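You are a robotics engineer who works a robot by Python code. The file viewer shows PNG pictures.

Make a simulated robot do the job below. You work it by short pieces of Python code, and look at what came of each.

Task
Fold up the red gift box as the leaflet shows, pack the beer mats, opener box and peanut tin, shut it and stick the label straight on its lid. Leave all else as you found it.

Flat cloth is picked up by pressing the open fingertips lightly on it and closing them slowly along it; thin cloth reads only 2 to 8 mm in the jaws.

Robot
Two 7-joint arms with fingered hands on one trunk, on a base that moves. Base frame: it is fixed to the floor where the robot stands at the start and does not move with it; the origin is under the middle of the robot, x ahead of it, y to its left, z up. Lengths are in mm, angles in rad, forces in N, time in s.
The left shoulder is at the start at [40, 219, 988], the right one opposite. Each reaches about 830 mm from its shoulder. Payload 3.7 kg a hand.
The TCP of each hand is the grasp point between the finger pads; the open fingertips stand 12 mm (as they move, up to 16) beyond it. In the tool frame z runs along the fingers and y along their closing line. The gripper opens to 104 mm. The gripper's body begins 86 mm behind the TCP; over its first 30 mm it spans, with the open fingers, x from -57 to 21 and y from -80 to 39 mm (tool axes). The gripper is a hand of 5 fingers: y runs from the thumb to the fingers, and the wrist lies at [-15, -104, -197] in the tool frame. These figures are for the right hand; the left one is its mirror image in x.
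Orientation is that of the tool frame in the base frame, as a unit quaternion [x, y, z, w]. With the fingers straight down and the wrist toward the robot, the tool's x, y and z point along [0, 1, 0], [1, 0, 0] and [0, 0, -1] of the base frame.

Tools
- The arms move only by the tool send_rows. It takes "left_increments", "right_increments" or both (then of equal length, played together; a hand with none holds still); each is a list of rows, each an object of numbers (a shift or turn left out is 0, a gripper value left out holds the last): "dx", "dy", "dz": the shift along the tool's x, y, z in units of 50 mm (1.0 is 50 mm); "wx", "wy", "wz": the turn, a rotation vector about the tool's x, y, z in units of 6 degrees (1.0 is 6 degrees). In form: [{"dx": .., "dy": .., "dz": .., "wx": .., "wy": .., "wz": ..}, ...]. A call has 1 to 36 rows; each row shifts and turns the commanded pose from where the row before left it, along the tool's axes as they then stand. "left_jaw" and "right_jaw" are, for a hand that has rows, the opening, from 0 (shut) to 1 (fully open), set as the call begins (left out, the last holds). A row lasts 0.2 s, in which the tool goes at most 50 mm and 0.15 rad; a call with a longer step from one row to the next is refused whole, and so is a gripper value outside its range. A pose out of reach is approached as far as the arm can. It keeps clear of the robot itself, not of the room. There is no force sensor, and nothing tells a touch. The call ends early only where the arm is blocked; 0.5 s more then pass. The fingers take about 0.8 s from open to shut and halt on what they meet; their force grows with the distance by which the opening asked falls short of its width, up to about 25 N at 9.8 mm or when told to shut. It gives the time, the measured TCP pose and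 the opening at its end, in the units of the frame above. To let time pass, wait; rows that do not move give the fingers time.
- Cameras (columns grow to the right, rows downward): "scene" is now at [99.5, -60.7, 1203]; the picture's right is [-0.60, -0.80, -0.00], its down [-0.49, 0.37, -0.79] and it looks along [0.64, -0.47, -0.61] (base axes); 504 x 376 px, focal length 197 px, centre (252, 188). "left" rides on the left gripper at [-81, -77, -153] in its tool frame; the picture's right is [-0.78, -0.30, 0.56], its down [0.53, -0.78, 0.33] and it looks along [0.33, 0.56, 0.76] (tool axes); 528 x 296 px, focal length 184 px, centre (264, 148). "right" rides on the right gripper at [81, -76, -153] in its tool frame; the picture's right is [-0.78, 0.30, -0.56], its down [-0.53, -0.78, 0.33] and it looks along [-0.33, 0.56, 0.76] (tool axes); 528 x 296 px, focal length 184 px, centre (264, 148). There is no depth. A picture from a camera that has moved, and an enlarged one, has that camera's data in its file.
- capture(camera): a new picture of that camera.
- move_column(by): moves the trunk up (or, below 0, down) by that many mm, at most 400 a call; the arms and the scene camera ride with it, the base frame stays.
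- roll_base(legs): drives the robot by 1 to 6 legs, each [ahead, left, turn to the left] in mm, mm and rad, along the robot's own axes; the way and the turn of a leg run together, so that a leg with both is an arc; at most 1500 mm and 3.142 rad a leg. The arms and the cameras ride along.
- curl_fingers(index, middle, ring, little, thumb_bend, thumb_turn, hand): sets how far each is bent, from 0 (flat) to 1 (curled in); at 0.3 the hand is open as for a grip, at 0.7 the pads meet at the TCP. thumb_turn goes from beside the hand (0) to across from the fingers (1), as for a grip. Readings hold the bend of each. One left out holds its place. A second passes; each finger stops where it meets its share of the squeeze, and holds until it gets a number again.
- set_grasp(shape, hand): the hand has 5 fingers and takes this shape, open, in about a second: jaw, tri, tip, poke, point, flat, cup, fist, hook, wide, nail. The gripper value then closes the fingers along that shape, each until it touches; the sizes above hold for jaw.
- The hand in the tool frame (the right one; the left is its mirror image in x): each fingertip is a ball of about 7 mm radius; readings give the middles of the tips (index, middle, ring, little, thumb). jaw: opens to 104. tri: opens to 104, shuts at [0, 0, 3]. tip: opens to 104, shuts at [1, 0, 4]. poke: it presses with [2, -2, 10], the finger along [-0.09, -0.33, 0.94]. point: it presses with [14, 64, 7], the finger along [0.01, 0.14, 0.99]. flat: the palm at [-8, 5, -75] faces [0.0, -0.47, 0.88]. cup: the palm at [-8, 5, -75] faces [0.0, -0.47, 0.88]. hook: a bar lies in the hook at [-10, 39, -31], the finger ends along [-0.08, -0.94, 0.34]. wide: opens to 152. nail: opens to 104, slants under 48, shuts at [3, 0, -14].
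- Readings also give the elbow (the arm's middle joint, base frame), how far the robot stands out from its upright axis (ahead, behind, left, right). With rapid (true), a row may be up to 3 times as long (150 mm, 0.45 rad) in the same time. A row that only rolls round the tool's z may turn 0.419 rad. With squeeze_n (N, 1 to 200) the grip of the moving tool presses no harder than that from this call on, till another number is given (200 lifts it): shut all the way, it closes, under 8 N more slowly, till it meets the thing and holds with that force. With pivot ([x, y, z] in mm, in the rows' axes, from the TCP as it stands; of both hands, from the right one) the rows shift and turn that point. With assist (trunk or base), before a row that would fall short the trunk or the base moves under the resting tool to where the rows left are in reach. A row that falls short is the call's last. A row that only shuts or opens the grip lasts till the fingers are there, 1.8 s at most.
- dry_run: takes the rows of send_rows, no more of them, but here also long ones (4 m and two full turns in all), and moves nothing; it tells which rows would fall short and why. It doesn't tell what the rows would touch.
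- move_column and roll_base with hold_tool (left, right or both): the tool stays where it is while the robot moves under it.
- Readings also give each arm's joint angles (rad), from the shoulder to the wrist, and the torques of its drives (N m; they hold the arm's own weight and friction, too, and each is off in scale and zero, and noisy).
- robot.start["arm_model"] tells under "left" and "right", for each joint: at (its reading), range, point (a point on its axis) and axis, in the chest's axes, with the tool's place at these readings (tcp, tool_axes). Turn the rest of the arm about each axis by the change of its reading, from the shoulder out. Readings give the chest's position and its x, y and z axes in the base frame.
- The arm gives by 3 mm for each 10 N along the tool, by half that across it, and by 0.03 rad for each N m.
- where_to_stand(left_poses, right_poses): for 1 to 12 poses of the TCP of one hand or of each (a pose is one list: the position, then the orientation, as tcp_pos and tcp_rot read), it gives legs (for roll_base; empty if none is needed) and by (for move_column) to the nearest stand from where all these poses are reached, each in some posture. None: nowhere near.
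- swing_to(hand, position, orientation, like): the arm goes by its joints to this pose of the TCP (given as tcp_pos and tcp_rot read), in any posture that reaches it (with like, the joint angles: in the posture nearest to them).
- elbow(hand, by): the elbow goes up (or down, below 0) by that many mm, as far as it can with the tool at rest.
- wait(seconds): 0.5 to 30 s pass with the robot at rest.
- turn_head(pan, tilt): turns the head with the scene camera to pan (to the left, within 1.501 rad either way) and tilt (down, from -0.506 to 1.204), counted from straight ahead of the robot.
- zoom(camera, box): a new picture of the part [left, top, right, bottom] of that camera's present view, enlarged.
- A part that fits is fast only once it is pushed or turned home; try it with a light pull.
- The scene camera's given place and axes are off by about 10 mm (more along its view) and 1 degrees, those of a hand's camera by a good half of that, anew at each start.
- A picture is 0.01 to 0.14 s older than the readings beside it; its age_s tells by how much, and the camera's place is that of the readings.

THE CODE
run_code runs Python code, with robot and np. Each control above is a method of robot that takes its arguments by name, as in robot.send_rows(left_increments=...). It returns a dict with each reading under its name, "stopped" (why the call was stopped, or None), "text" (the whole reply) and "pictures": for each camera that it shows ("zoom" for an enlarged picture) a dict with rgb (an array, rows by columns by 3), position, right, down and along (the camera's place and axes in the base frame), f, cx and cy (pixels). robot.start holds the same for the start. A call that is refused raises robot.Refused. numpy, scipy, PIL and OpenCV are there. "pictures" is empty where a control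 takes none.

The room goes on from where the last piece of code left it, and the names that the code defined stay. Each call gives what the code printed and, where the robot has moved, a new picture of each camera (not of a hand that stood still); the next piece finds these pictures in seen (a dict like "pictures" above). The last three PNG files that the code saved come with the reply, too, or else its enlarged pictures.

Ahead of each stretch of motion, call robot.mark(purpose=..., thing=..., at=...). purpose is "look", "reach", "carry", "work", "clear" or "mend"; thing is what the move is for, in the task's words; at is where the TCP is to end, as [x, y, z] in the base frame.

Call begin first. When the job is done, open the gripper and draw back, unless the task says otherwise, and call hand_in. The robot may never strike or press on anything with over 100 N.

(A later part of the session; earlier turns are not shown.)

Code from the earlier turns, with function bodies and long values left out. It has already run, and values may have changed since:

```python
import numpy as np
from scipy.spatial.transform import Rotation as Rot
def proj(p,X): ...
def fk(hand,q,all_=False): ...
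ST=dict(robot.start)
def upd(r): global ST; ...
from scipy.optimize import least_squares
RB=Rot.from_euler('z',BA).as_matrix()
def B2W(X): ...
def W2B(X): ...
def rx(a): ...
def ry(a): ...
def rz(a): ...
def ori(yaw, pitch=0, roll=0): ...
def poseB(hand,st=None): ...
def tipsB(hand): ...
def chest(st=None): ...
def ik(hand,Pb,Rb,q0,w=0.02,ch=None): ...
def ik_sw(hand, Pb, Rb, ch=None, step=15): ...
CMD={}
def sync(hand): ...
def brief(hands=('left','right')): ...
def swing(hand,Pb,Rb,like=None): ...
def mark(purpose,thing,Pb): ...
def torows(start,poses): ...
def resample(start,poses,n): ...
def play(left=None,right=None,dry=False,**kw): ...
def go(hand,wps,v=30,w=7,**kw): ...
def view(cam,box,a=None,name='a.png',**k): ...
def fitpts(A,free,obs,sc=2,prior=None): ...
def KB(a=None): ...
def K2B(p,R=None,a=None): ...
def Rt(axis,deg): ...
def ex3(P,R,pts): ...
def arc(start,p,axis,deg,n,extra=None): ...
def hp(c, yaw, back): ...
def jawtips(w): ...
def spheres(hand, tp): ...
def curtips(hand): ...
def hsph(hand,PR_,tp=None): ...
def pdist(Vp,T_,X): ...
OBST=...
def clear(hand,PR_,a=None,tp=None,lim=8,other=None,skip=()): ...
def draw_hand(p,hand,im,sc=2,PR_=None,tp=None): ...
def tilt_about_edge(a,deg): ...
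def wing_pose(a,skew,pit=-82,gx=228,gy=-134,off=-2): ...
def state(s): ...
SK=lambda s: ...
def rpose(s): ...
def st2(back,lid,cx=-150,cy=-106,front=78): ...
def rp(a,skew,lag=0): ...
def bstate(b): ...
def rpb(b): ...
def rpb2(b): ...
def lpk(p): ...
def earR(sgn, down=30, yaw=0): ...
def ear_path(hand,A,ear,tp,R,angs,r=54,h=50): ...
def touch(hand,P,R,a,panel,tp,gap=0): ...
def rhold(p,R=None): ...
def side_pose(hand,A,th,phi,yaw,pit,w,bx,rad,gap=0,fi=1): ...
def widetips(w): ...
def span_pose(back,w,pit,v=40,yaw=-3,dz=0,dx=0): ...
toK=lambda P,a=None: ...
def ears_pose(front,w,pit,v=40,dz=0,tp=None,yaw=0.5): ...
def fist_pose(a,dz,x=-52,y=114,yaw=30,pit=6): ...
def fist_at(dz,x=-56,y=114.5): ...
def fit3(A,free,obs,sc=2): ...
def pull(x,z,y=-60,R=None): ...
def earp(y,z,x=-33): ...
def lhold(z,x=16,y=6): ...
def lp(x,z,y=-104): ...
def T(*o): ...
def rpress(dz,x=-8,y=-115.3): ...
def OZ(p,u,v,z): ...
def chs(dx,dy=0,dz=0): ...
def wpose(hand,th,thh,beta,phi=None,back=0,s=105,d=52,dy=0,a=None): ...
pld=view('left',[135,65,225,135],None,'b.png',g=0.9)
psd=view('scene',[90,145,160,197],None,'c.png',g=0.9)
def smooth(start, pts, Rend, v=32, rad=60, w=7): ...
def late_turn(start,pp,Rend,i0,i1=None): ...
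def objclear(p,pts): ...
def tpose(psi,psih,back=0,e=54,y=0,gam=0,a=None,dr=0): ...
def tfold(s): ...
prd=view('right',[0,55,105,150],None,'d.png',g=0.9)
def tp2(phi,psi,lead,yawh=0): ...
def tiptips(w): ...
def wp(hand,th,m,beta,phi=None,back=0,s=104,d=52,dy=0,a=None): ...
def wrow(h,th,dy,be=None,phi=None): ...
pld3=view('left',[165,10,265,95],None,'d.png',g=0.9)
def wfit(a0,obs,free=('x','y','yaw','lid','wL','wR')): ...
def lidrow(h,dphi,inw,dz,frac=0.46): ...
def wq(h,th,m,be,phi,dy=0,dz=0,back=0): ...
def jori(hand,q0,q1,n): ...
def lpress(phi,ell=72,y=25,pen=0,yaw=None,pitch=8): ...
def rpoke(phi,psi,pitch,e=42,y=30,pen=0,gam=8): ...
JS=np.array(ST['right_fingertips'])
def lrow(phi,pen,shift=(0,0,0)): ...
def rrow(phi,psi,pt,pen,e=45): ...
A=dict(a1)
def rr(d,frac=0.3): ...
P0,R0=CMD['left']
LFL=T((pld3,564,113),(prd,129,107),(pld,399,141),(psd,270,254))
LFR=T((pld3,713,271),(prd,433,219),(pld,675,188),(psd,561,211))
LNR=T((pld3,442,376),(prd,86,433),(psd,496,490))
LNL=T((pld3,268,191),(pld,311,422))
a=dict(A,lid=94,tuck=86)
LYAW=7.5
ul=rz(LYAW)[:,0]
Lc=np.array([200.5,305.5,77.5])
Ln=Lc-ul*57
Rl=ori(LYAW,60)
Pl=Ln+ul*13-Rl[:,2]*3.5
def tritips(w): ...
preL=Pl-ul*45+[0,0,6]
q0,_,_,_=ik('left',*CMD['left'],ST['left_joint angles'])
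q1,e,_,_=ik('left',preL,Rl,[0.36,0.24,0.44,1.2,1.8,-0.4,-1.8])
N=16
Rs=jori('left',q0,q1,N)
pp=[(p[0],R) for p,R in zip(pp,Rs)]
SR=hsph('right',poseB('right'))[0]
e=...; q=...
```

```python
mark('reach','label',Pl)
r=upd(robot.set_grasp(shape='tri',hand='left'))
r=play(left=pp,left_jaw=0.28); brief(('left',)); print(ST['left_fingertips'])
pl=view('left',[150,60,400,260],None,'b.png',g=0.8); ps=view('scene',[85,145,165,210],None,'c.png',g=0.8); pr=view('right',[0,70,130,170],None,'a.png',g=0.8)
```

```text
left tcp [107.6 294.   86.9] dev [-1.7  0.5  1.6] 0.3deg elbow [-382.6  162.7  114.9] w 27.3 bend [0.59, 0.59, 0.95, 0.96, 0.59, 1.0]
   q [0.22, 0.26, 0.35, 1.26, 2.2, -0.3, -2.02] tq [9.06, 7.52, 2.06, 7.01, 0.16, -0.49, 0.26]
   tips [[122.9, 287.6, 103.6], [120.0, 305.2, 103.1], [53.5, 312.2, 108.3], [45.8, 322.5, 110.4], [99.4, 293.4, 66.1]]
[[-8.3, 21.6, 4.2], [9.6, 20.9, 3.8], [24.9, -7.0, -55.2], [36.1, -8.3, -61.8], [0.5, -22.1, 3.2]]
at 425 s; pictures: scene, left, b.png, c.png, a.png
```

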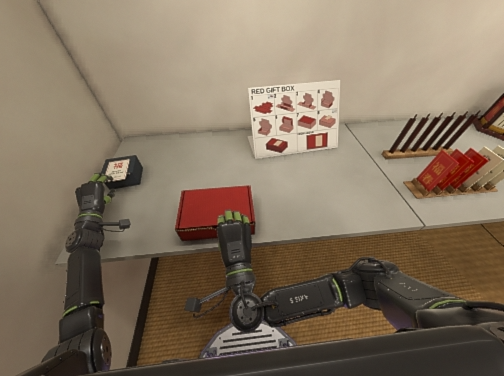

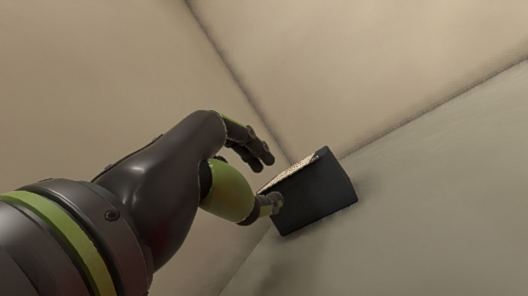

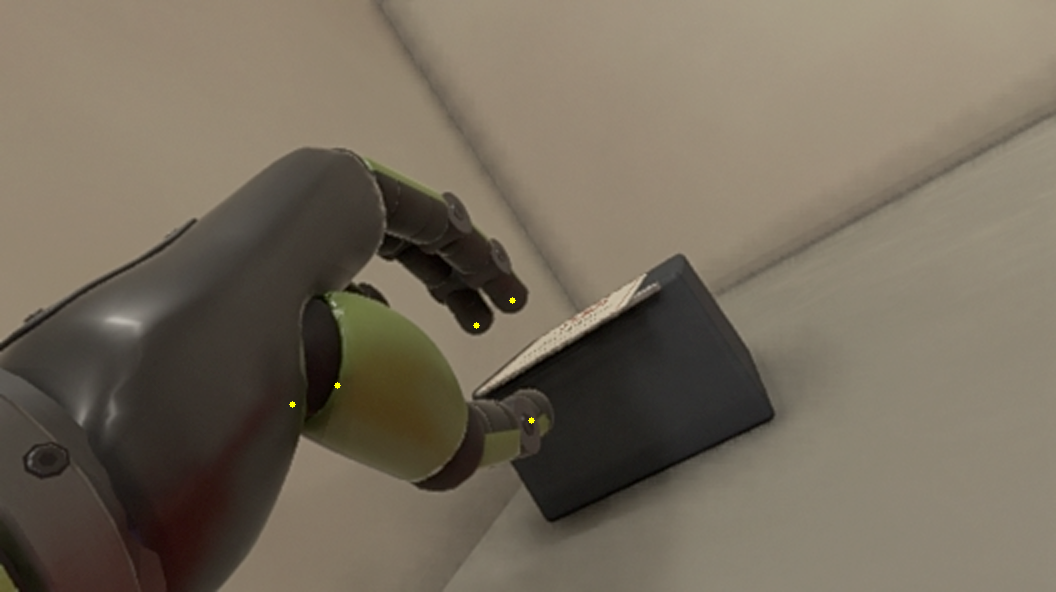

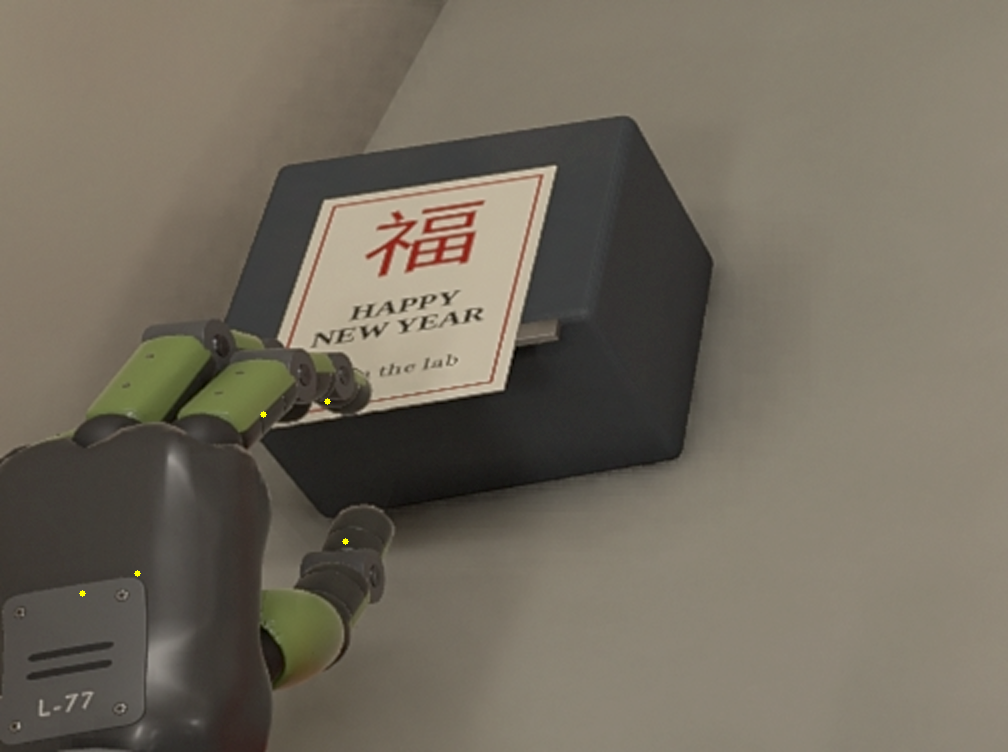

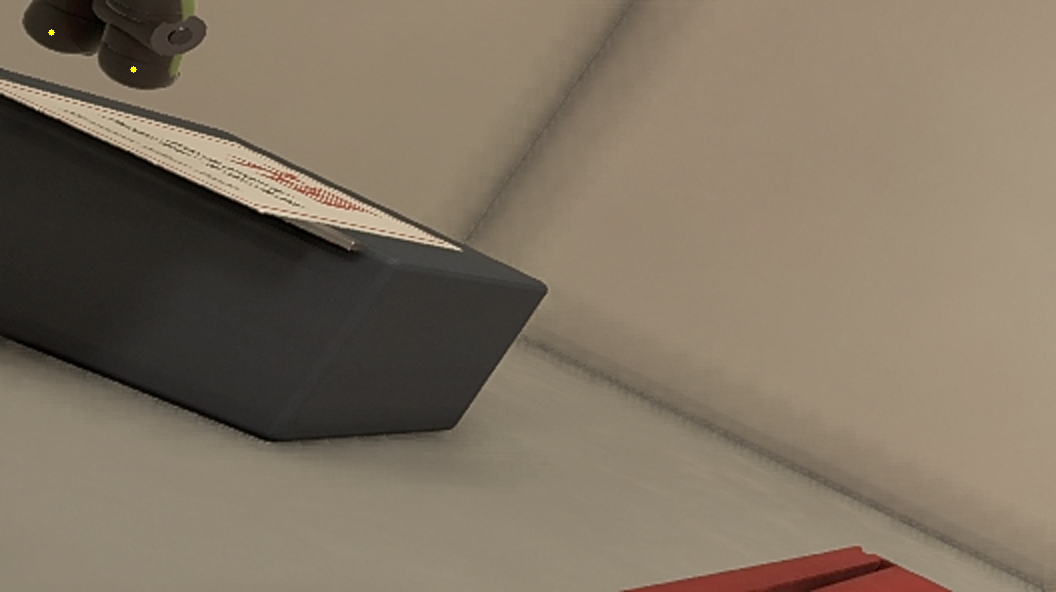

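```python
plz=view('left',[250,135,340,205],None,'b.png',g=0.8)
def lfit(obs,x0,free=(0,1,2,3),W=75.,Lg=114.):
    def pts(x):
        R=rz(x[3])@ry(x[4])@rx(x[5]); return {k:np.array(x[:3])+R@np.array(v) for k,v in dict(FL=(Lg/2,W/2,0),FR=(Lg/2,-W/2,0),NL=(-Lg/2,W/2,0),NR=(-Lg/2,-W/2,0)).items()}
    free=list(free)
    def f(v):
        x=np.array(x0,float); x[free]=v; P=pts(x); r=[]
        for o in obs:
            p,k,u,vv=o[:4]; X=B2W(P[k]); d=(X-p['position'])@p['along']; r+=list((proj(p,X)[0]-np.array([u,vv])/2)*d/p['f']*(o[4] if len(o)>4 else 1))
        return np.array(r)
    s=least_squares(f,np.array(x0,float)[free]); x=np.array(x0,float); x[free]=s.x
    print('label',x.round(1).tolist(),'res',np.hypot(s.fun[::2],s.fun[1::2]).round(1).tolist()); return x,pts(x)
LX,LP=lfit([(pl,'NR',632,302),(pl,'FR',646,274),(pl,'NL',476,394),(pr,'NR',262,212),(pr,'FR',462,250),(pr,'FL',226,139),(ps,'FL',324,198,0.5),(ps,'FR',557,165,0.5),(ps,'NR',505,390,0.5),(pld3,'NL',268,191,0.5),(pld3,'FL',564,113,0.5),(pld3,'FR',713,271,0.5),(pld3,'NR',442,376,0.5)],[200.5,305.5,77.5,7.5,0,0])
print(LP)
```

```text
label [197.0, 304.5, 78.6, 9.1, 0.0, 0.0] res [1.1, 0.4, 1.0, 1.3, 0.5, 3.0, 3.7, 3.5, 2.3, 1.4, 1.4, 0.4, 0.9]
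{'FL': array([247.3, 350.5,  78.6]), 'FR': array([259.2, 276.5,  78.6]), 'NL': array([134.7, 332.5,  78.6]), 'NR': array([146.6, 258.4,  78.6])}
at 425 s; pictures: b.png
```

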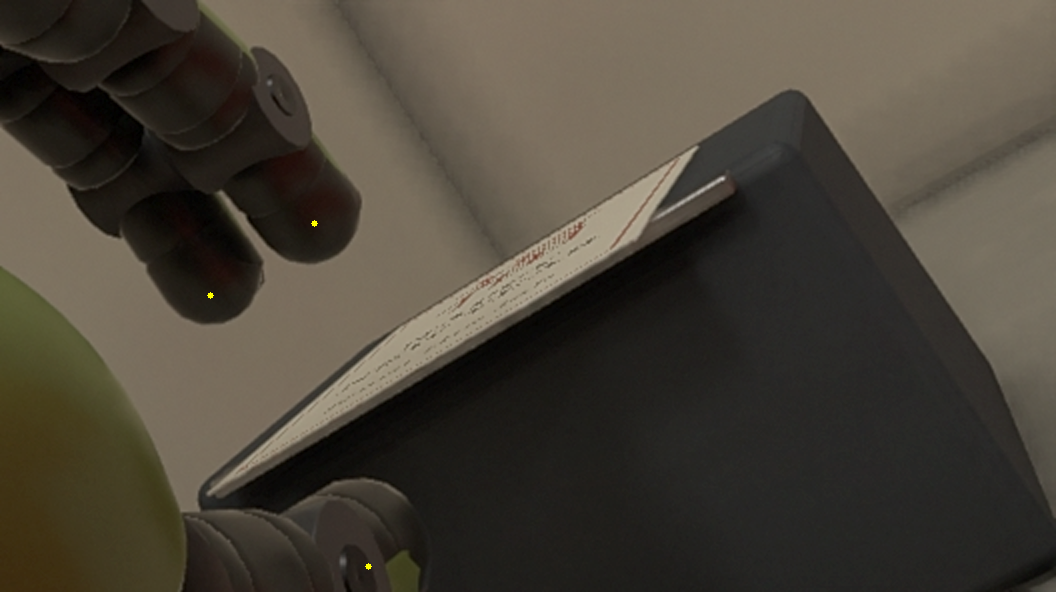

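```python
LYAW=LX[3]; ul=rz(LYAW)[:,0]; vl=rz(LYAW)[:,1]; Lc=LX[:3].copy(); Lc[2]-=0.6; Ln=Lc-ul*57
Rl=ori(LYAW,60); Pl=Ln+ul*15.5-Rl[:,2]*3.5; offL=np.array([1.5,-0.5,-1.3]); print(Pl)
r=go('left',[(Pl+offL-ul*22+[0,0,2],Rl,24),(Pl+offL,Rl,12)]); brief(('left',))
pl=view('left',[200,110,360,240],None,'b.png',g=0.8); ps=view('scene',[85,145,165,210],None,'c.png',g=0.8); pr=view('right',[0,70,130,170],None,'a.png',g=0.8)
print(((tipsB('left')-Ln)@rz(LYAW)).round(1).tolist())
```

```text
[153.  297.4  79.8]
left tcp [152.9 297.5  79.9] dev [-1.6  0.6  1.4] 0.2deg elbow [-330.5  147.2  137.1] w 27.3 bend [0.59, 0.59, 0.95, 0.96, 0.59, 1.0]
   q [0.4, 0.22, 0.4, 1.03, 2.23, -0.36, -2.19] tq [10.61, 6.06, 1.37, 7.33, 0.08, -0.62, 0.27]
   tips [[168.4, 291.6, 96.6], [164.9, 309.2, 96.1], [98.2, 313.9, 101.2], [90.1, 324.0, 103.3], [144.7, 296.6, 59.1]]
[[26.8, -8.2, 18.6], [26.1, 9.7, 18.1], [-39.0, 25.0, 23.2], [-45.4, 36.2, 25.3], [4.2, 0.5, -18.9]]
at 427 s; pictures: scene, left, b.png, c.png, a.png
```

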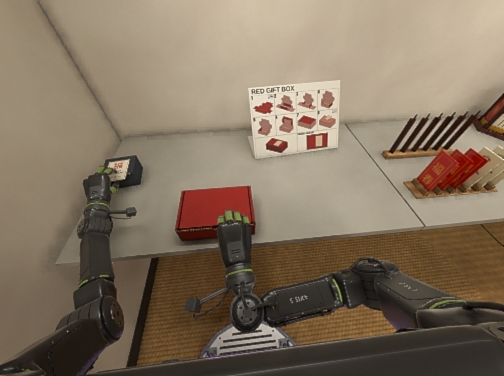

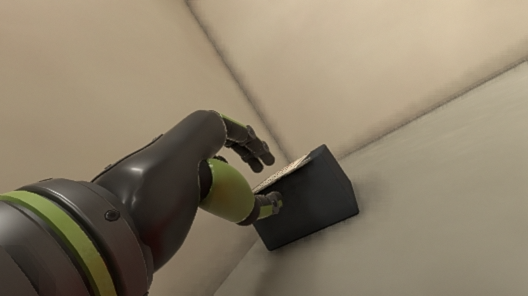

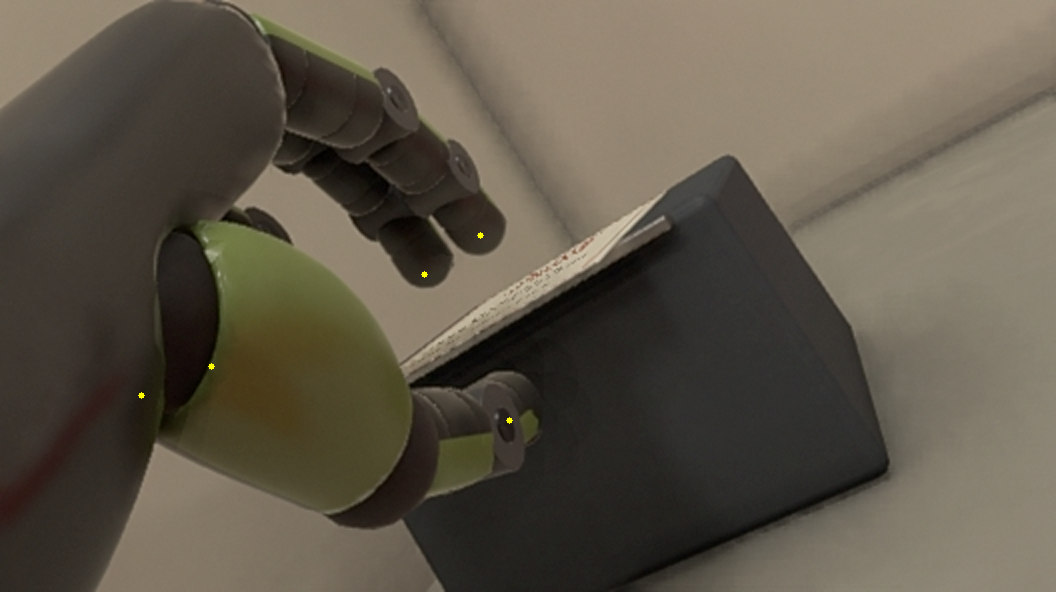

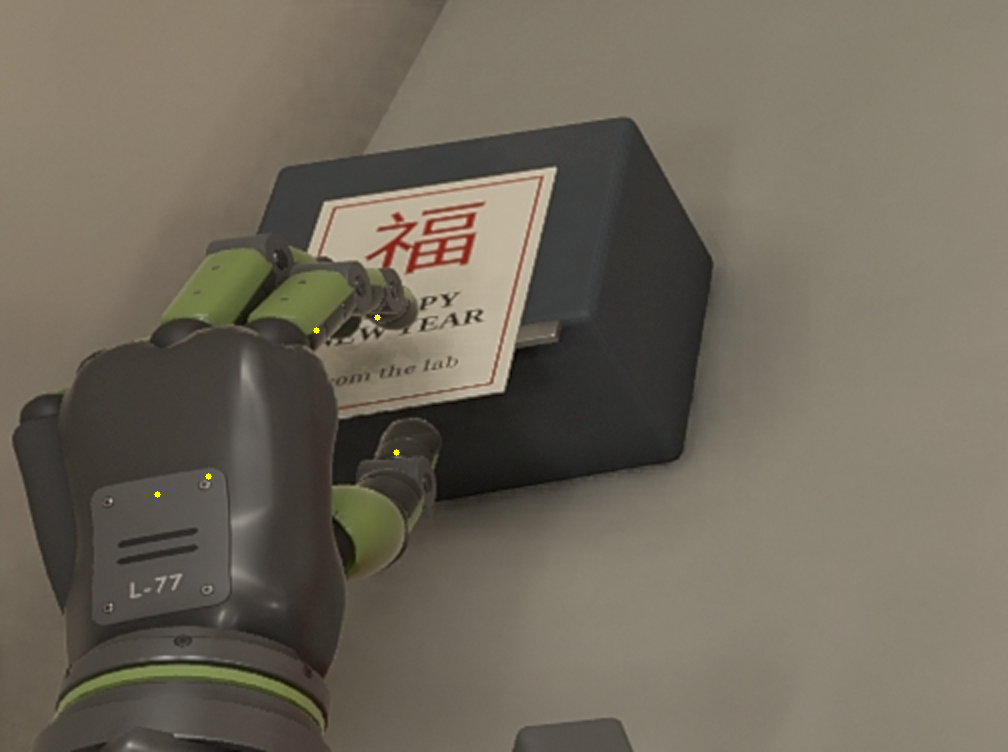

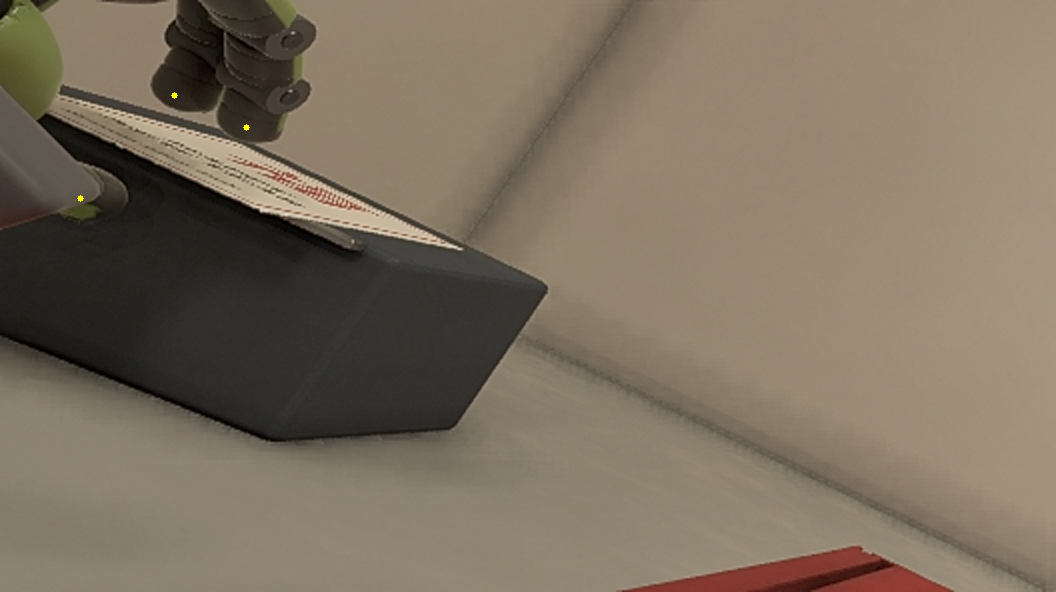

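```python
r=play(left=[CMD['left']],left_jaw=0,squeeze_n=14); brief(('left',)); print(ST['left_fingertips'])
print(((tipsB('left')-Ln)@rz(LYAW)).round(1).tolist())
pl=view('left',[200,110,360,240],None,'b.png',g=0.8); ps=view('scene',[85,145,165,210],None,'c.png',g=0.8); pr=view('right',[0,70,130,170],None,'a.png',g=0.8)
```

```text
left tcp [153.8 297.8  80.8] dev [-0.7  0.9  2.3] 0.5deg elbow [-330.4  149.7  134.4] w 0.8 bend [0.7, 0.7, 0.98, 1.0, 0.69, 1.0]
   q [0.4, 0.22, 0.41, 1.03, 2.23, -0.37, -2.2] tq [9.02, 6.31, 1.41, 6.04, -0.16, -0.18, 0.23]
   tips [[161.2, 290.9, 82.8], [159.1, 308.3, 84.3], [95.5, 312.9, 104.6], [87.0, 324.3, 106.9], [152.6, 296.9, 72.5]]
[[-8.0, 4.8, 4.4], [9.5, 6.4, 4.2], [24.0, -6.5, -59.8], [36.6, -7.7, -66.7], [-0.7, -7.9, 2.9]]
[[19.5, -7.7, 4.8], [20.2, 9.8, 6.3], [-41.8, 24.4, 26.6], [-48.4, 37.0, 28.9], [12.0, -0.5, -5.5]]
at 428 s; pictures: scene, left, b.png, c.png, a.png
```

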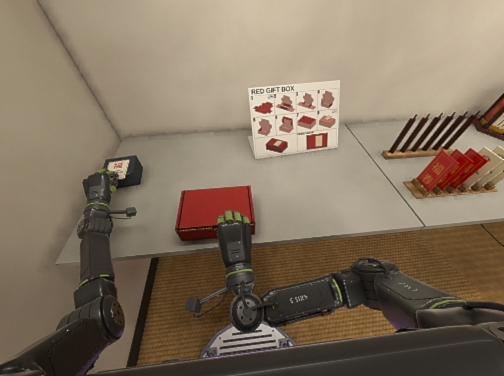

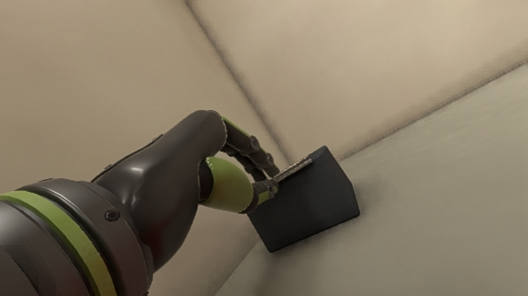

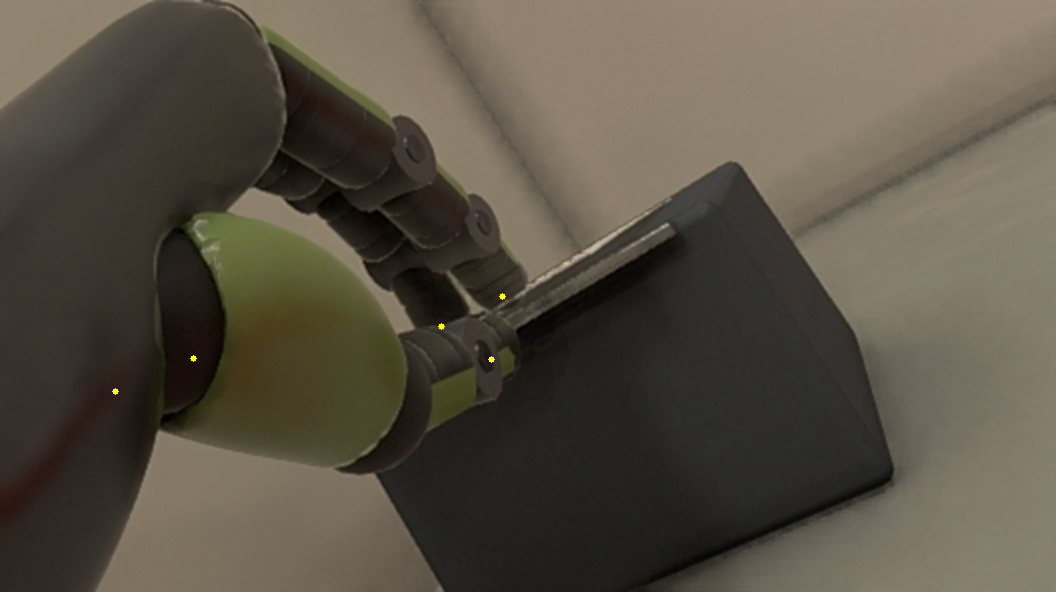

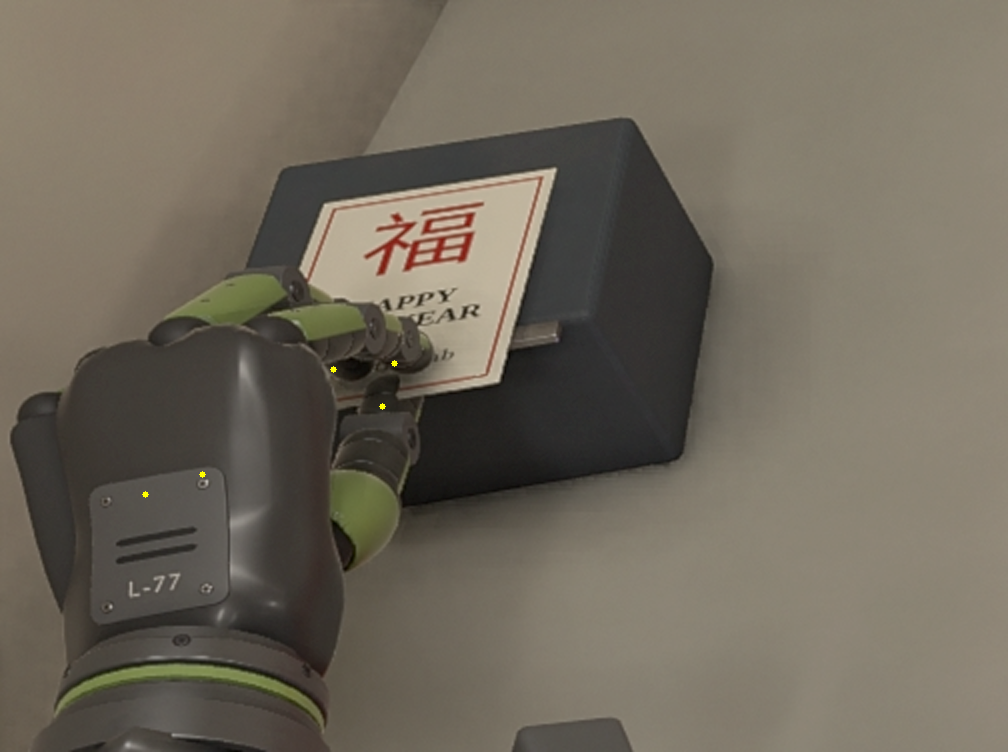

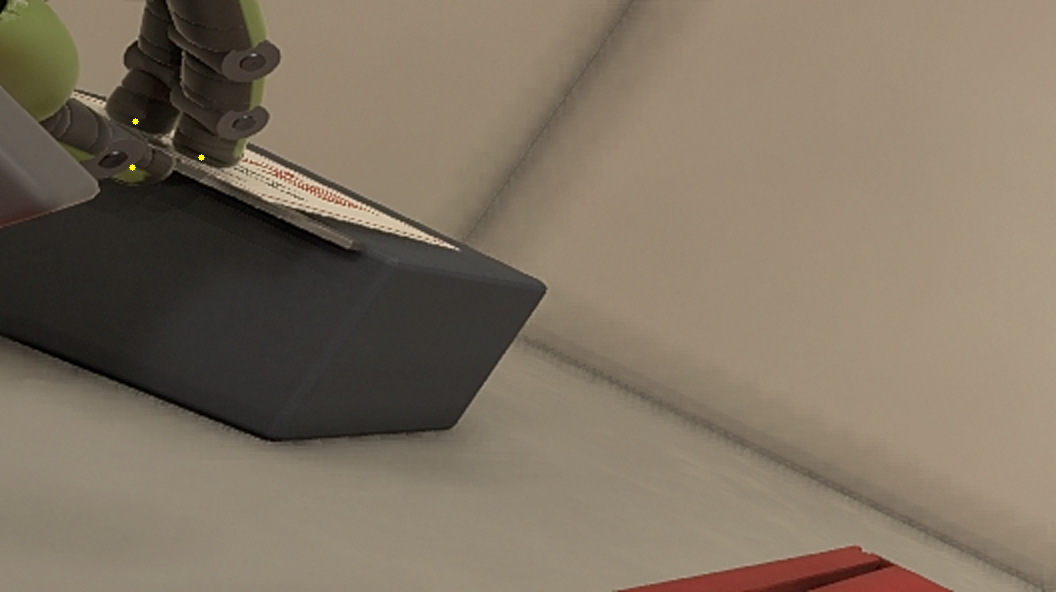

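```python
P0,R0=CMD['left']
mark('carry','label',K2B((-42,-20,100),a=A))
rows=[(P0+[0,0,z]-ul*b,ori(LYAW,p)) for z,b,p in ((6,0,60),(16,1,61),(30,4,63),(46,9,66),(62,18,69),(72,30,70))]
r=play(left=rows); brief(('left',)); print(ST['left_fingertips'])
pl=view('left',[200,100,400,260],None,'b.png',g=0.8); ps=view('scene',[65,125,165,210],None,'c.png',g=0.8); pr=view('right',[0,20,170,170],None,'a.png',g=0.8)
```

```text
left tcp [122.5 293.4 152.1] dev [-2.3  1.2  1.6] 0.2deg elbow [-356.9  136.4  122.2] w 0.3 bend [0.71, 0.71, 1.0, 1.0, 0.71, 1.0]
   q [0.3, 0.17, 0.46, 1.3, 2.22, -0.38, -2.15] tq [10.21, 5.85, 1.53, 7.01, 0.33, -0.71, 0.19]
   tips [[128.5, 286.5, 155.6], [125.0, 302.0, 155.7], [56.2, 308.2, 170.0], [48.9, 319.0, 172.1], [122.3, 293.4, 146.2]]
[[-7.8, 4.9, 3.3], [8.1, 4.7, 2.3], [25.3, -4.9, -65.4], [37.1, -4.8, -71.2], [0.0, -5.6, 1.8]]
at 430 s; pictures: scene, left, b.png, c.png, a.png
```

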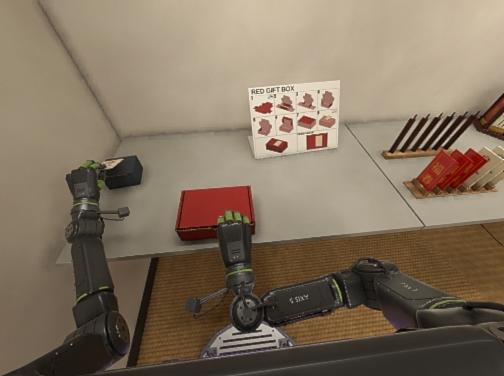

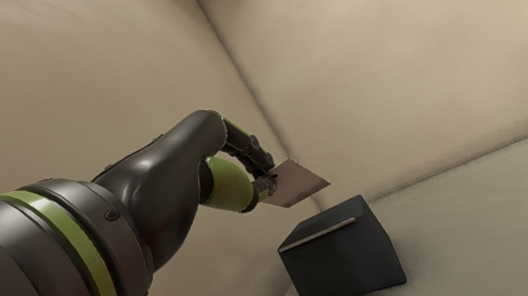

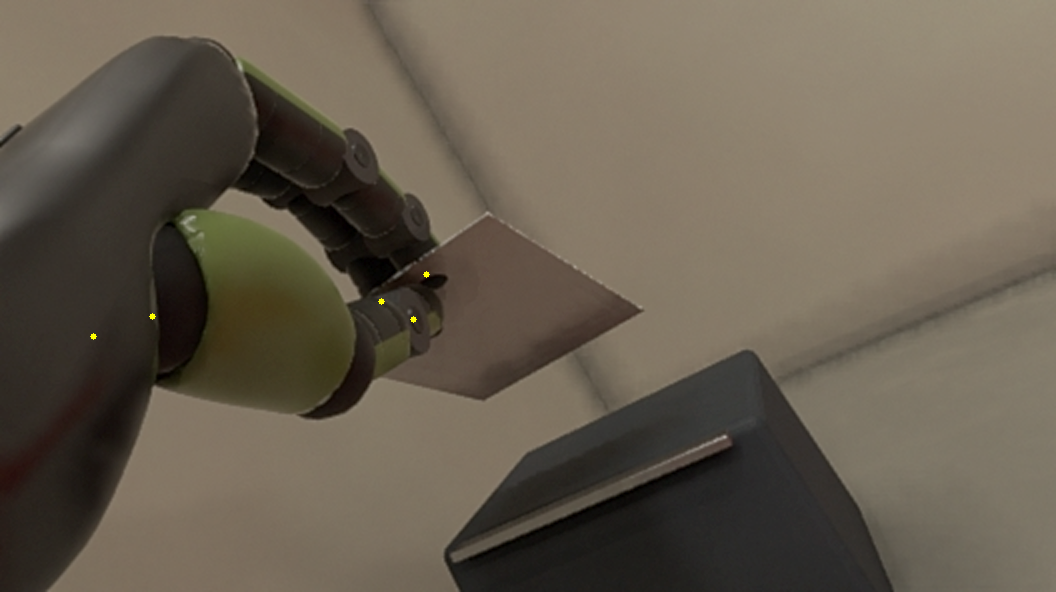

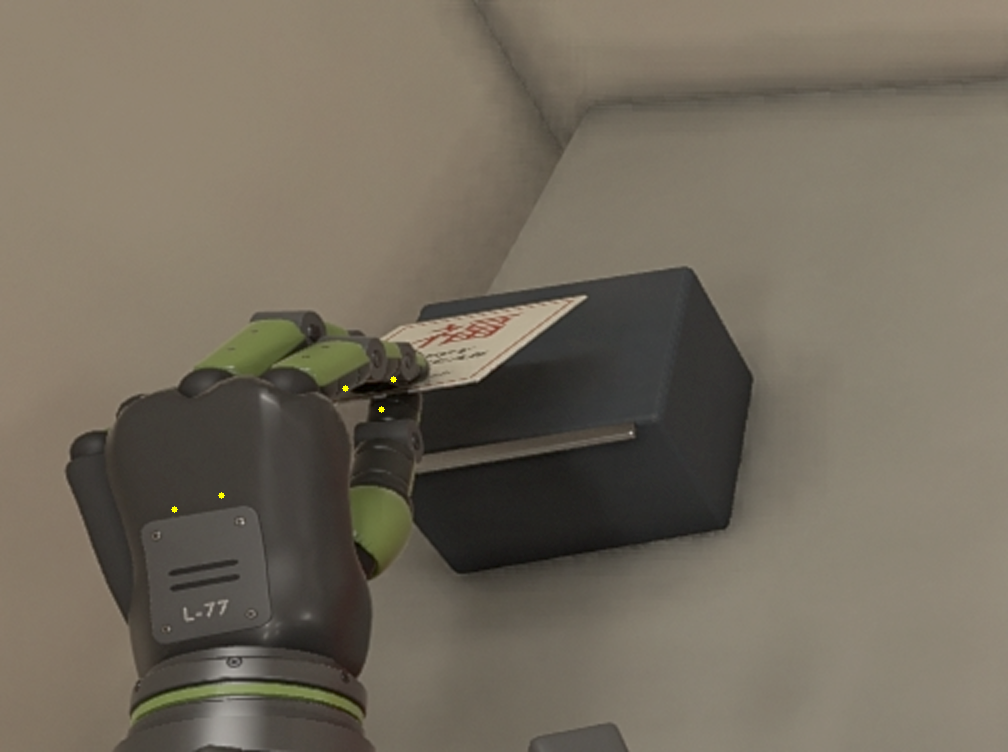

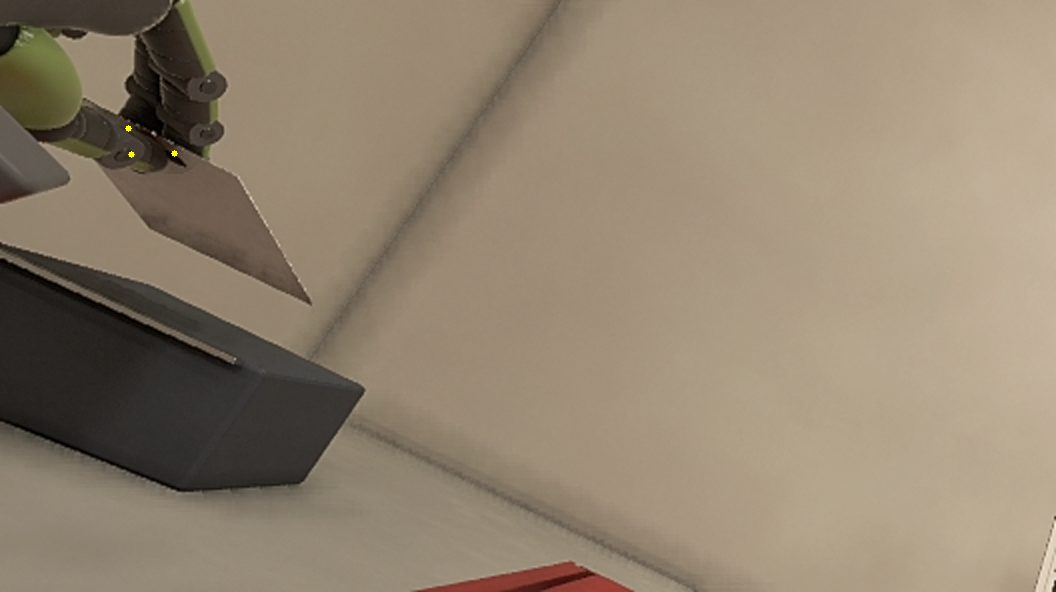

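```python
LX,LP=lfit([(pl,'NR',488,212),(pl,'FR',644,310),(pl,'FL',484,400),(pr,'NR',236,175),(pr,'FR',312,304),(pr,'FL',149,227),(ps,'NR',478,381,0.5),(ps,'FR',587,296,0.5),(ps,'FL',398,326,0.5)],[160,300,138,9,20,0],free=range(6))
Pt_,Rt_=poseB('left'); LT={k:Rt_.T@(v-Pt_) for k,v in LP.items()}; print({k:v.round(1).tolist() for k,v in LT.items()})
ps=view('scene',[165,175,270,250],A,'c.png'); pr=view('right',[0,130,350,296],A,'a.png')
```

```text
label [164.8, 298.2, 135.9, 6.9, 23.0, -1.6] res [0.8, 0.8, 0.5, 1.2, 1.1, 1.1, 2.4, 2.4, 2.1]
{'FL': [33.2, -4.2, 103.8], 'FR': [-41.7, -3.0, 101.0], 'NL': [37.5, 1.6, -10.0], 'NR': [-37.4, 2.9, -12.8]}
at 430 s; pictures: c.png, a.png
```

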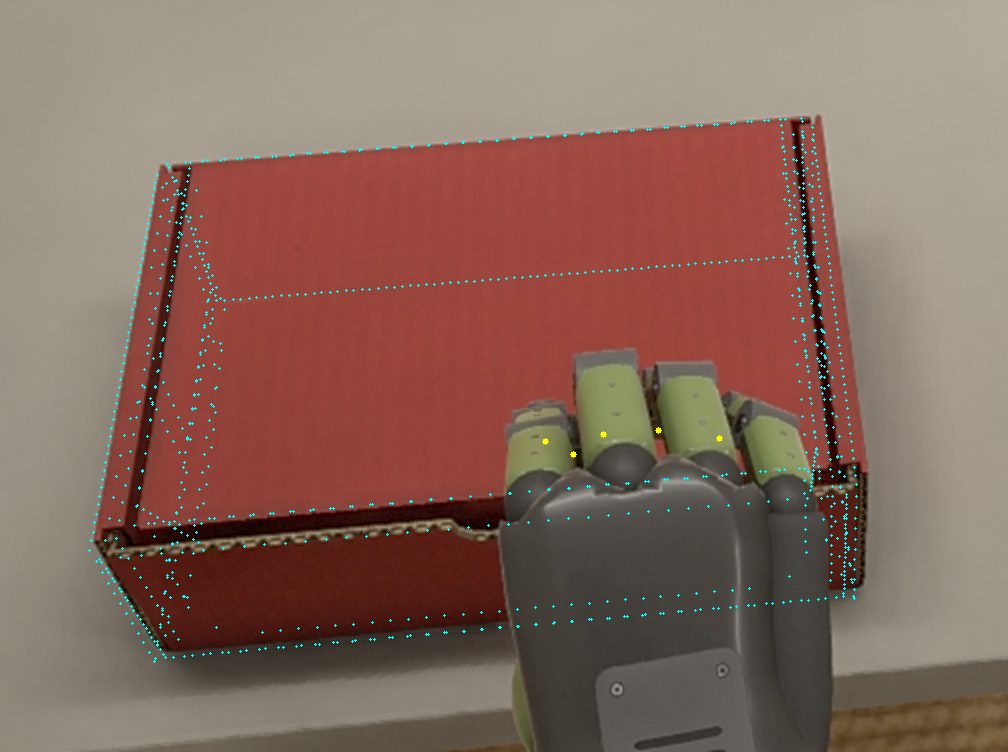

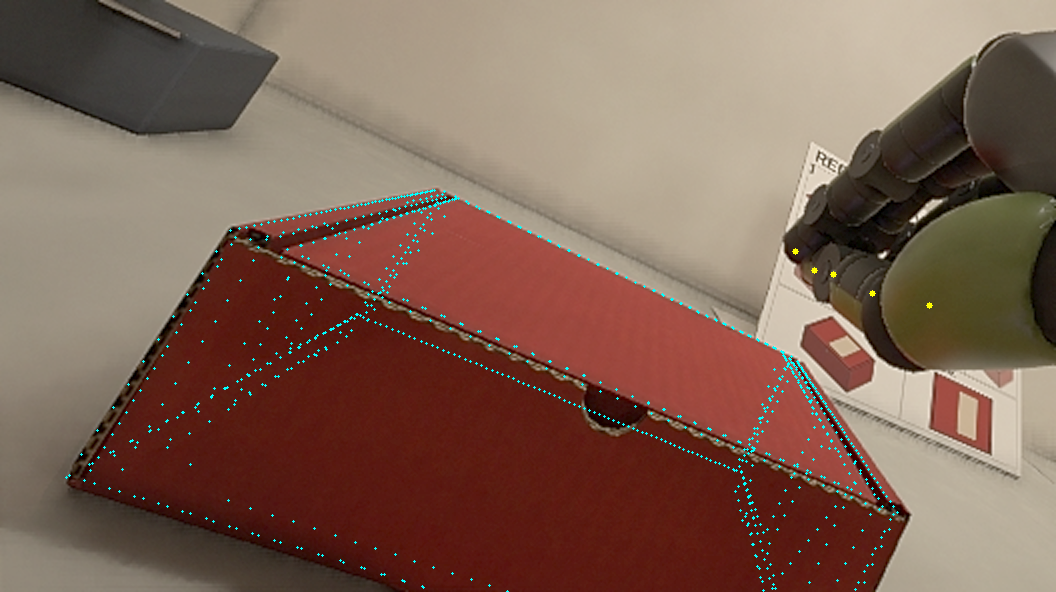

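```python
A=fitpts(A,['x','y','yaw','lid'],[(ps,'sL',77,196,161,166),(ps,'sR',77,-196,820,115),(ps,'lid',153,108.5,191,166),(ps,'lid',153,-108.5,791,119),(ps,'lid',302,108.5,138,528),(ps,'front',-152,116.5,100,547),(ps,'front',-152,-116.5,858,488),(pr,'lid',302,108.5,280,250),(pr,'lid',302,-108.5,877,503),(pr,'lid',153,108.5,457,197),(pr,'front',-152,116.5,232,234),(pr,'front',-152,-116.5,905,518)])
yk=KB(A)[0][:,1]; xk=KB(A)[0][:,0]
def label_frame(LT):
    c=np.mean(list(LT.values()),0); ex=(LT['FL']+LT['FR']-LT['NL']-LT['NR']); ex/=np.linalg.norm(ex); ey=LT['FL']+LT['NL']-LT['FR']-LT['NR']; ey-=ex*(ey@ex); ey/=np.linalg.norm(ey)
    return c,np.c_[ex,ey,np.cross(ex,ey)]
cT,RT=label_frame(LT); FE=cT+RT[:,0]*57
ZL=81.0  # lid top under the label's far edge
def lay(tilt,h):
    Rlab=rz(A['yaw'])@ry(tilt); R=Rlab@RT.T; F=K2B((4+57,-20,0),a=A); F[2]=ZL+h; return F-R@FE,R
for t in (26,23,20,18): 
    p=lay(t,0); print(t,p[0].round(),clear('left',p,A,lim=22))
hov=lay(22,14)
def rtop(x,y,z,yaw=85):
    R=ori(yaw); b=K2B((x,y,0),a=A); b[2]=z+7; return b-R@JS[0],R
JS=np.array(ST['right_fingertips']); print(JS)
rh=rtop(48,-20,ZL+48)
q0,_,_,_=ik('right',*CMD['right'],ST['right_joint angles']); q1,e,_,_=ik('right',*rh,[0.92,0.3,-0.82,1.5,1.18,-1.45,-0.41]); print(q1.round(2),e)
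N=18; Rs=jori('right',q0,q1,N); Rs[-1]=rh[1]
ppR=resample(CMD['right'],smooth(CMD['right'],[(-60,-165,175),rh[0]+[0,-20,25],rh[0]],rh[1],v=15,rad=40),N); ppR=[(p[0],R) for p,R in zip(ppR,Rs)]
ppL=resample(CMD['left'],smooth(CMD['left'],[(40,200,160),hov[0]+[0,70,22],hov[0]],hov[1],v=25,rad=70),N)
print(max(np.degrees(Rot.from_matrix(a_[1].T@b_[1]).magnitude()) for a_,b_ in zip([CMD['right']]+ppR,ppR)))
for i,(pL,pR) in enumerate(zip(ppL,ppR)):
    SR=hsph('right',pR)[0]; X=pL[0]+np.array([cT+RT@[a_,b_,0] for a_ in (-57,0,57) for b_ in (-37,0,37)])@pL[1].T
    dl=(np.linalg.norm(X[:,None]-SR[None,:,:3],axis=-1)-SR[None,:,3]).min()
    c=clear('left',pL,A,lim=15,other=SR); c2=clear('right',pR,A,lim=15)
    if i>11 or c or c2: print(i,c,c2,'label-right',round(dl),'label low',X[:,2].min().round())
play(left=ppL,right=ppR,dry=True)
```

```text
{'x': -19.3, 'y': -81.1, 'yaw': -0.9, 'lid': 95.8} res [3.5, 5.2, 1.5, 2.5, 0.3, 4.2, 3.5, 3.2, 6.1, 2.3, 2.6, 3.2]
26 [ -51. -100.  124.] {}
23 [ -54. -100.  120.] {'front:thumb': 15, 'lid:thumb': 19, 'tuck:thumb': 19}
20 [ -56. -100.  114.] {'front:thumb': 8, 'lid:thumb_tip': 21, 'lid:thumb': 13, 'tuck:thumb': 13}
18 [ -57. -100.  111.] {'front:thumb': 3, 'lid:thumb_tip': 18, 'lid:thumb': 8, 'tuck:thumb': 8}
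[[  4.5   4.1   3.4]
 [-11.8   3.6   2.9]
 [-27.1   3.7  -0.1]
 [-42.4   4.8 -12. ]
 [ -2.6   0.2   0.1]]
[ 1.1  0.1 -0.8  1.1  1.2 -1.4 -0.8] 0.01864869750332259
turn 149.35383438122795
9.09882337305055
12 {} {} label-right 74 label low 117.0
13 {} {} label-right 52 label low 115.0
14 {} {} label-right 43 label low 111.0
15 {} {} label-right 38 label low 106.0
16 {} {} label-right 38 label low 99.0
17 {} {} label-right 35 label low 95.0
left hand would fall short: row 12, 13, 14, 15, 16, 17, 18 (row 12: the arm would meet the robot's body; short by 26.0 mm and 0.017 rad; another posture of the arm reaches the last pose; with assist the robot looks for a place from which the rows are in reach)
left fingertips at the last pose, as now bent (base frame): [[517.0, -283.0, 915.0], [522.0, -268.0, 916.0], [463.0, -231.0, 929.0], [462.0, -218.0, 931.0], [515.0, -274.0, 905.0]]
right fingertips at the last pose, as now bent (base frame): [[595.0, -305.0, 915.0], [609.0, -312.0, 916.0], [624.0, -318.0, 919.0], [639.0, -324.0, 931.0], [600.0, -311.0, 919.0]]
at 430 s; pictures: scene
```

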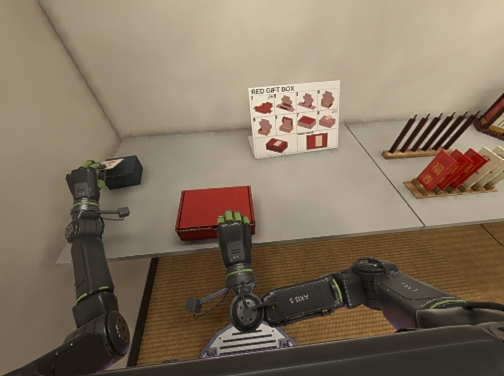

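```python
hi=lay(22,45)
for sw,q,E in ik_sw('left',*hi,step=15): print(sw,np.round(q,2).tolist(),E.round())
qa=np.array(ST['left_joint angles']); qb,e,an,pts=ik('left',*hi,[0.3,0.43,-1.3,1.9,1.85,1.25,-1.45]); print(qb.round(2).tolist(),e,pts[3])
cp,cR=chest()
for s in np.linspace(0,1,9):
    p,o,pts,_=fk('left',qa*(1-s)+qb*s,True); P=W2B(cp+cR@p); R=RB.T@cR@o; X=P+np.array(list(LT.values()))@R.T
    print('%.2f'%s,P.round(),'label low',X[:,2].min().round(),'elbow',W2B(cp+cR@pts[3]).round(),'wrist',W2B(cp+cR@pts[5]).round(),R[:,2].round(2))
```

```text
-30 [-0.35, -0.24, -0.37, 1.94, 0.53, 0.32, -0.96] [-557.   -8.  115.]
-30 [-0.35, -0.24, -0.37, 1.94, -2.61, -0.32, 2.18] [-557.   -8.  115.]
-15 [-0.26, -0.05, -0.52, 1.94, 1.04, 0.48, -1.36] [-534.   48.   98.]
-15 [-0.26, -0.05, -0.52, 1.94, -2.1, -0.48, 1.78] [-534.   48.   98.]
0 [-0.14, 0.12, -0.68, 1.94, 1.31, 0.69, -1.52] [-498.  100.   93.]
0 [-0.14, 0.12, -0.68, 1.94, -1.83, -0.69, 1.62] [-498.  100.   93.]
15 [0.01, 0.27, -0.87, 1.94, 1.48, 0.91, -1.58] [-454.  143.   98.]
15 [0.01, 0.27, -0.87, 1.94, -1.66, -0.91, 1.57] [-454.  143.   98.]
30 [0.19, 0.38, -1.09, 1.94, 1.62, 1.13, -1.58] [-403.  176.  114.]
30 [0.19, 0.38, -1.09, 1.94, -1.52, -1.13, 1.56] [-403.  176.  114.]
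45 [0.4, 0.46, -1.33, 1.94, 1.75, 1.35, -1.55] [-350.  196.  140.]
45 [0.4, 0.46, -1.33, 1.94, -1.39, -1.35, 1.59] [-350.  196.  140.]
60 [0.63, 0.48, -1.6, 1.94, 1.88, 1.57, -1.5] [-297.  202.  173.]
60 [0.63, 0.48, -1.6, 1.94, -1.26, -1.57, 1.64] [-297.  202.  173.]
75 [0.86, 0.44, -1.86, 1.94, 2.02, 1.78, -1.42] [-249.  193.  212.]
75 [0.86, 0.44, -1.86, 1.94, -1.12, -1.78, 1.73] [-249.  193.  212.]
90 [1.07, 0.36, -2.1, 1.94, 2.2, 1.97, -1.3] [-208.  170.  254.]
90 [1.07, 0.36, -2.1, 1.94, -0.94, -1.97, 1.85] [-208.  170.  254.]
[0.35, 0.44, -1.28, 1.94, 1.72, 1.31, -1.56] 0.00201727015743125 [-361.1  193.3  133.6]
0.00 [122. 293. 150.] label low 111.0 elbow [-359.  137.  117.] wrist [-98. 273. 120.] [ 0.9  0.1 -0.3]
0.12 [148. 236. 164.] label low 118.0 elbow [-356.  143.  119.] wrist [-75. 223. 147.] [ 0.9  0.1 -0.4]
0.25 [159. 175. 174.] label low 124.0 elbow [-354.  150.  122.] wrist [-64. 167. 166.] [ 0.9  0.1 -0.4]
0.38 [156. 114. 182.] label low 129.0 elbow [-353.  156.  124.] wrist [-68. 108. 175.] [ 0.9  0.2 -0.4]
0.50 [137.  54. 185.] label low 133.0 elbow [-353.  163.  126.] wrist [-86.  51. 175.] [ 0.9  0.2 -0.4]
0.62 [105.  -1. 185.] label low 136.0 elbow [-354.  169.  127.] wrist [-118.   -0.  168.] [ 0.9  0.1 -0.4]
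0.75 [ 61. -46. 180.] label low 135.0 elbow [-356.  177.  129.] wrist [-162.  -42.  156.] [ 0.9  0.1 -0.4]
0.88 [  6. -81. 173.] label low 132.0 elbow [-358.  185.  131.] wrist [-215.  -71.  142.] [ 0.9  0.1 -0.3]
1.00 [ -54. -100.  163.] label low 126.0 elbow [-361.  193.  134.] wrist [-275.  -87.  129.] [ 0.9  0.  -0.3]
at 430 s; pictures: none, as the robot has not moved
```

```python
rw=(np.array([15,-215,150.]),rh[1])
q0,_,_,_=ik('right',*CMD['right'],ST['right_joint angles']); q1,e,_,_=ik('right',*rw,[0.92,0.3,-0.82,1.5,1.18,-1.45,-0.41])
N=20; Rs=jori('right',q0,q1,N); Rs[-1]=rw[1]
ppR=resample(CMD['right'],smooth(CMD['right'],[(-60,-185,170),rw[0]],rw[1],v=10,rad=40),N); ppR=[(p[0],R) for p,R in zip(ppR,Rs)]
mx=max(np.degrees(Rot.from_matrix(a_[1].T@b_[1]).magnitude()) for a_,b_ in zip([CMD['right']]+ppR,ppR)); print(mx,[clear('right',p,A,lim=15) for p in ppR if clear('right',p,A,lim=15)])
txt=robot.dry_run(right_increments=torows(CMD['right'],ppR))['text']; print(txt[:80])
if txt.startswith('every row') and mx<8.55:
    mark('reach','label',rh[0])
    r=play(right=ppR); brief(('right',))
    SR=hsph('right',poseB('right'))[0]; print(clear('left',hi,A,lim=15,other=SR))
    if np.linalg.norm(poseB('right')[0]-rw[0])<8:
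        mark('carry','label',lay(20,0)[0])
        r=swing('left',*hi,like=qb); brief(('left',))
pl=view('left',[200,100,400,260],None,'b.png',g=0.8); ps=view('scene',[165,160,275,250],A,'c.png'); pr=view('right',[100,0,400,220],A,'a.png')
```

```text
turn 155.19303544919705
8.623857013317712 []
right hand would fall short: row 14, 15 (row 14: the arm would meet the robot's
at 430 s; pictures: scene, b.png, c.png, a.png
```

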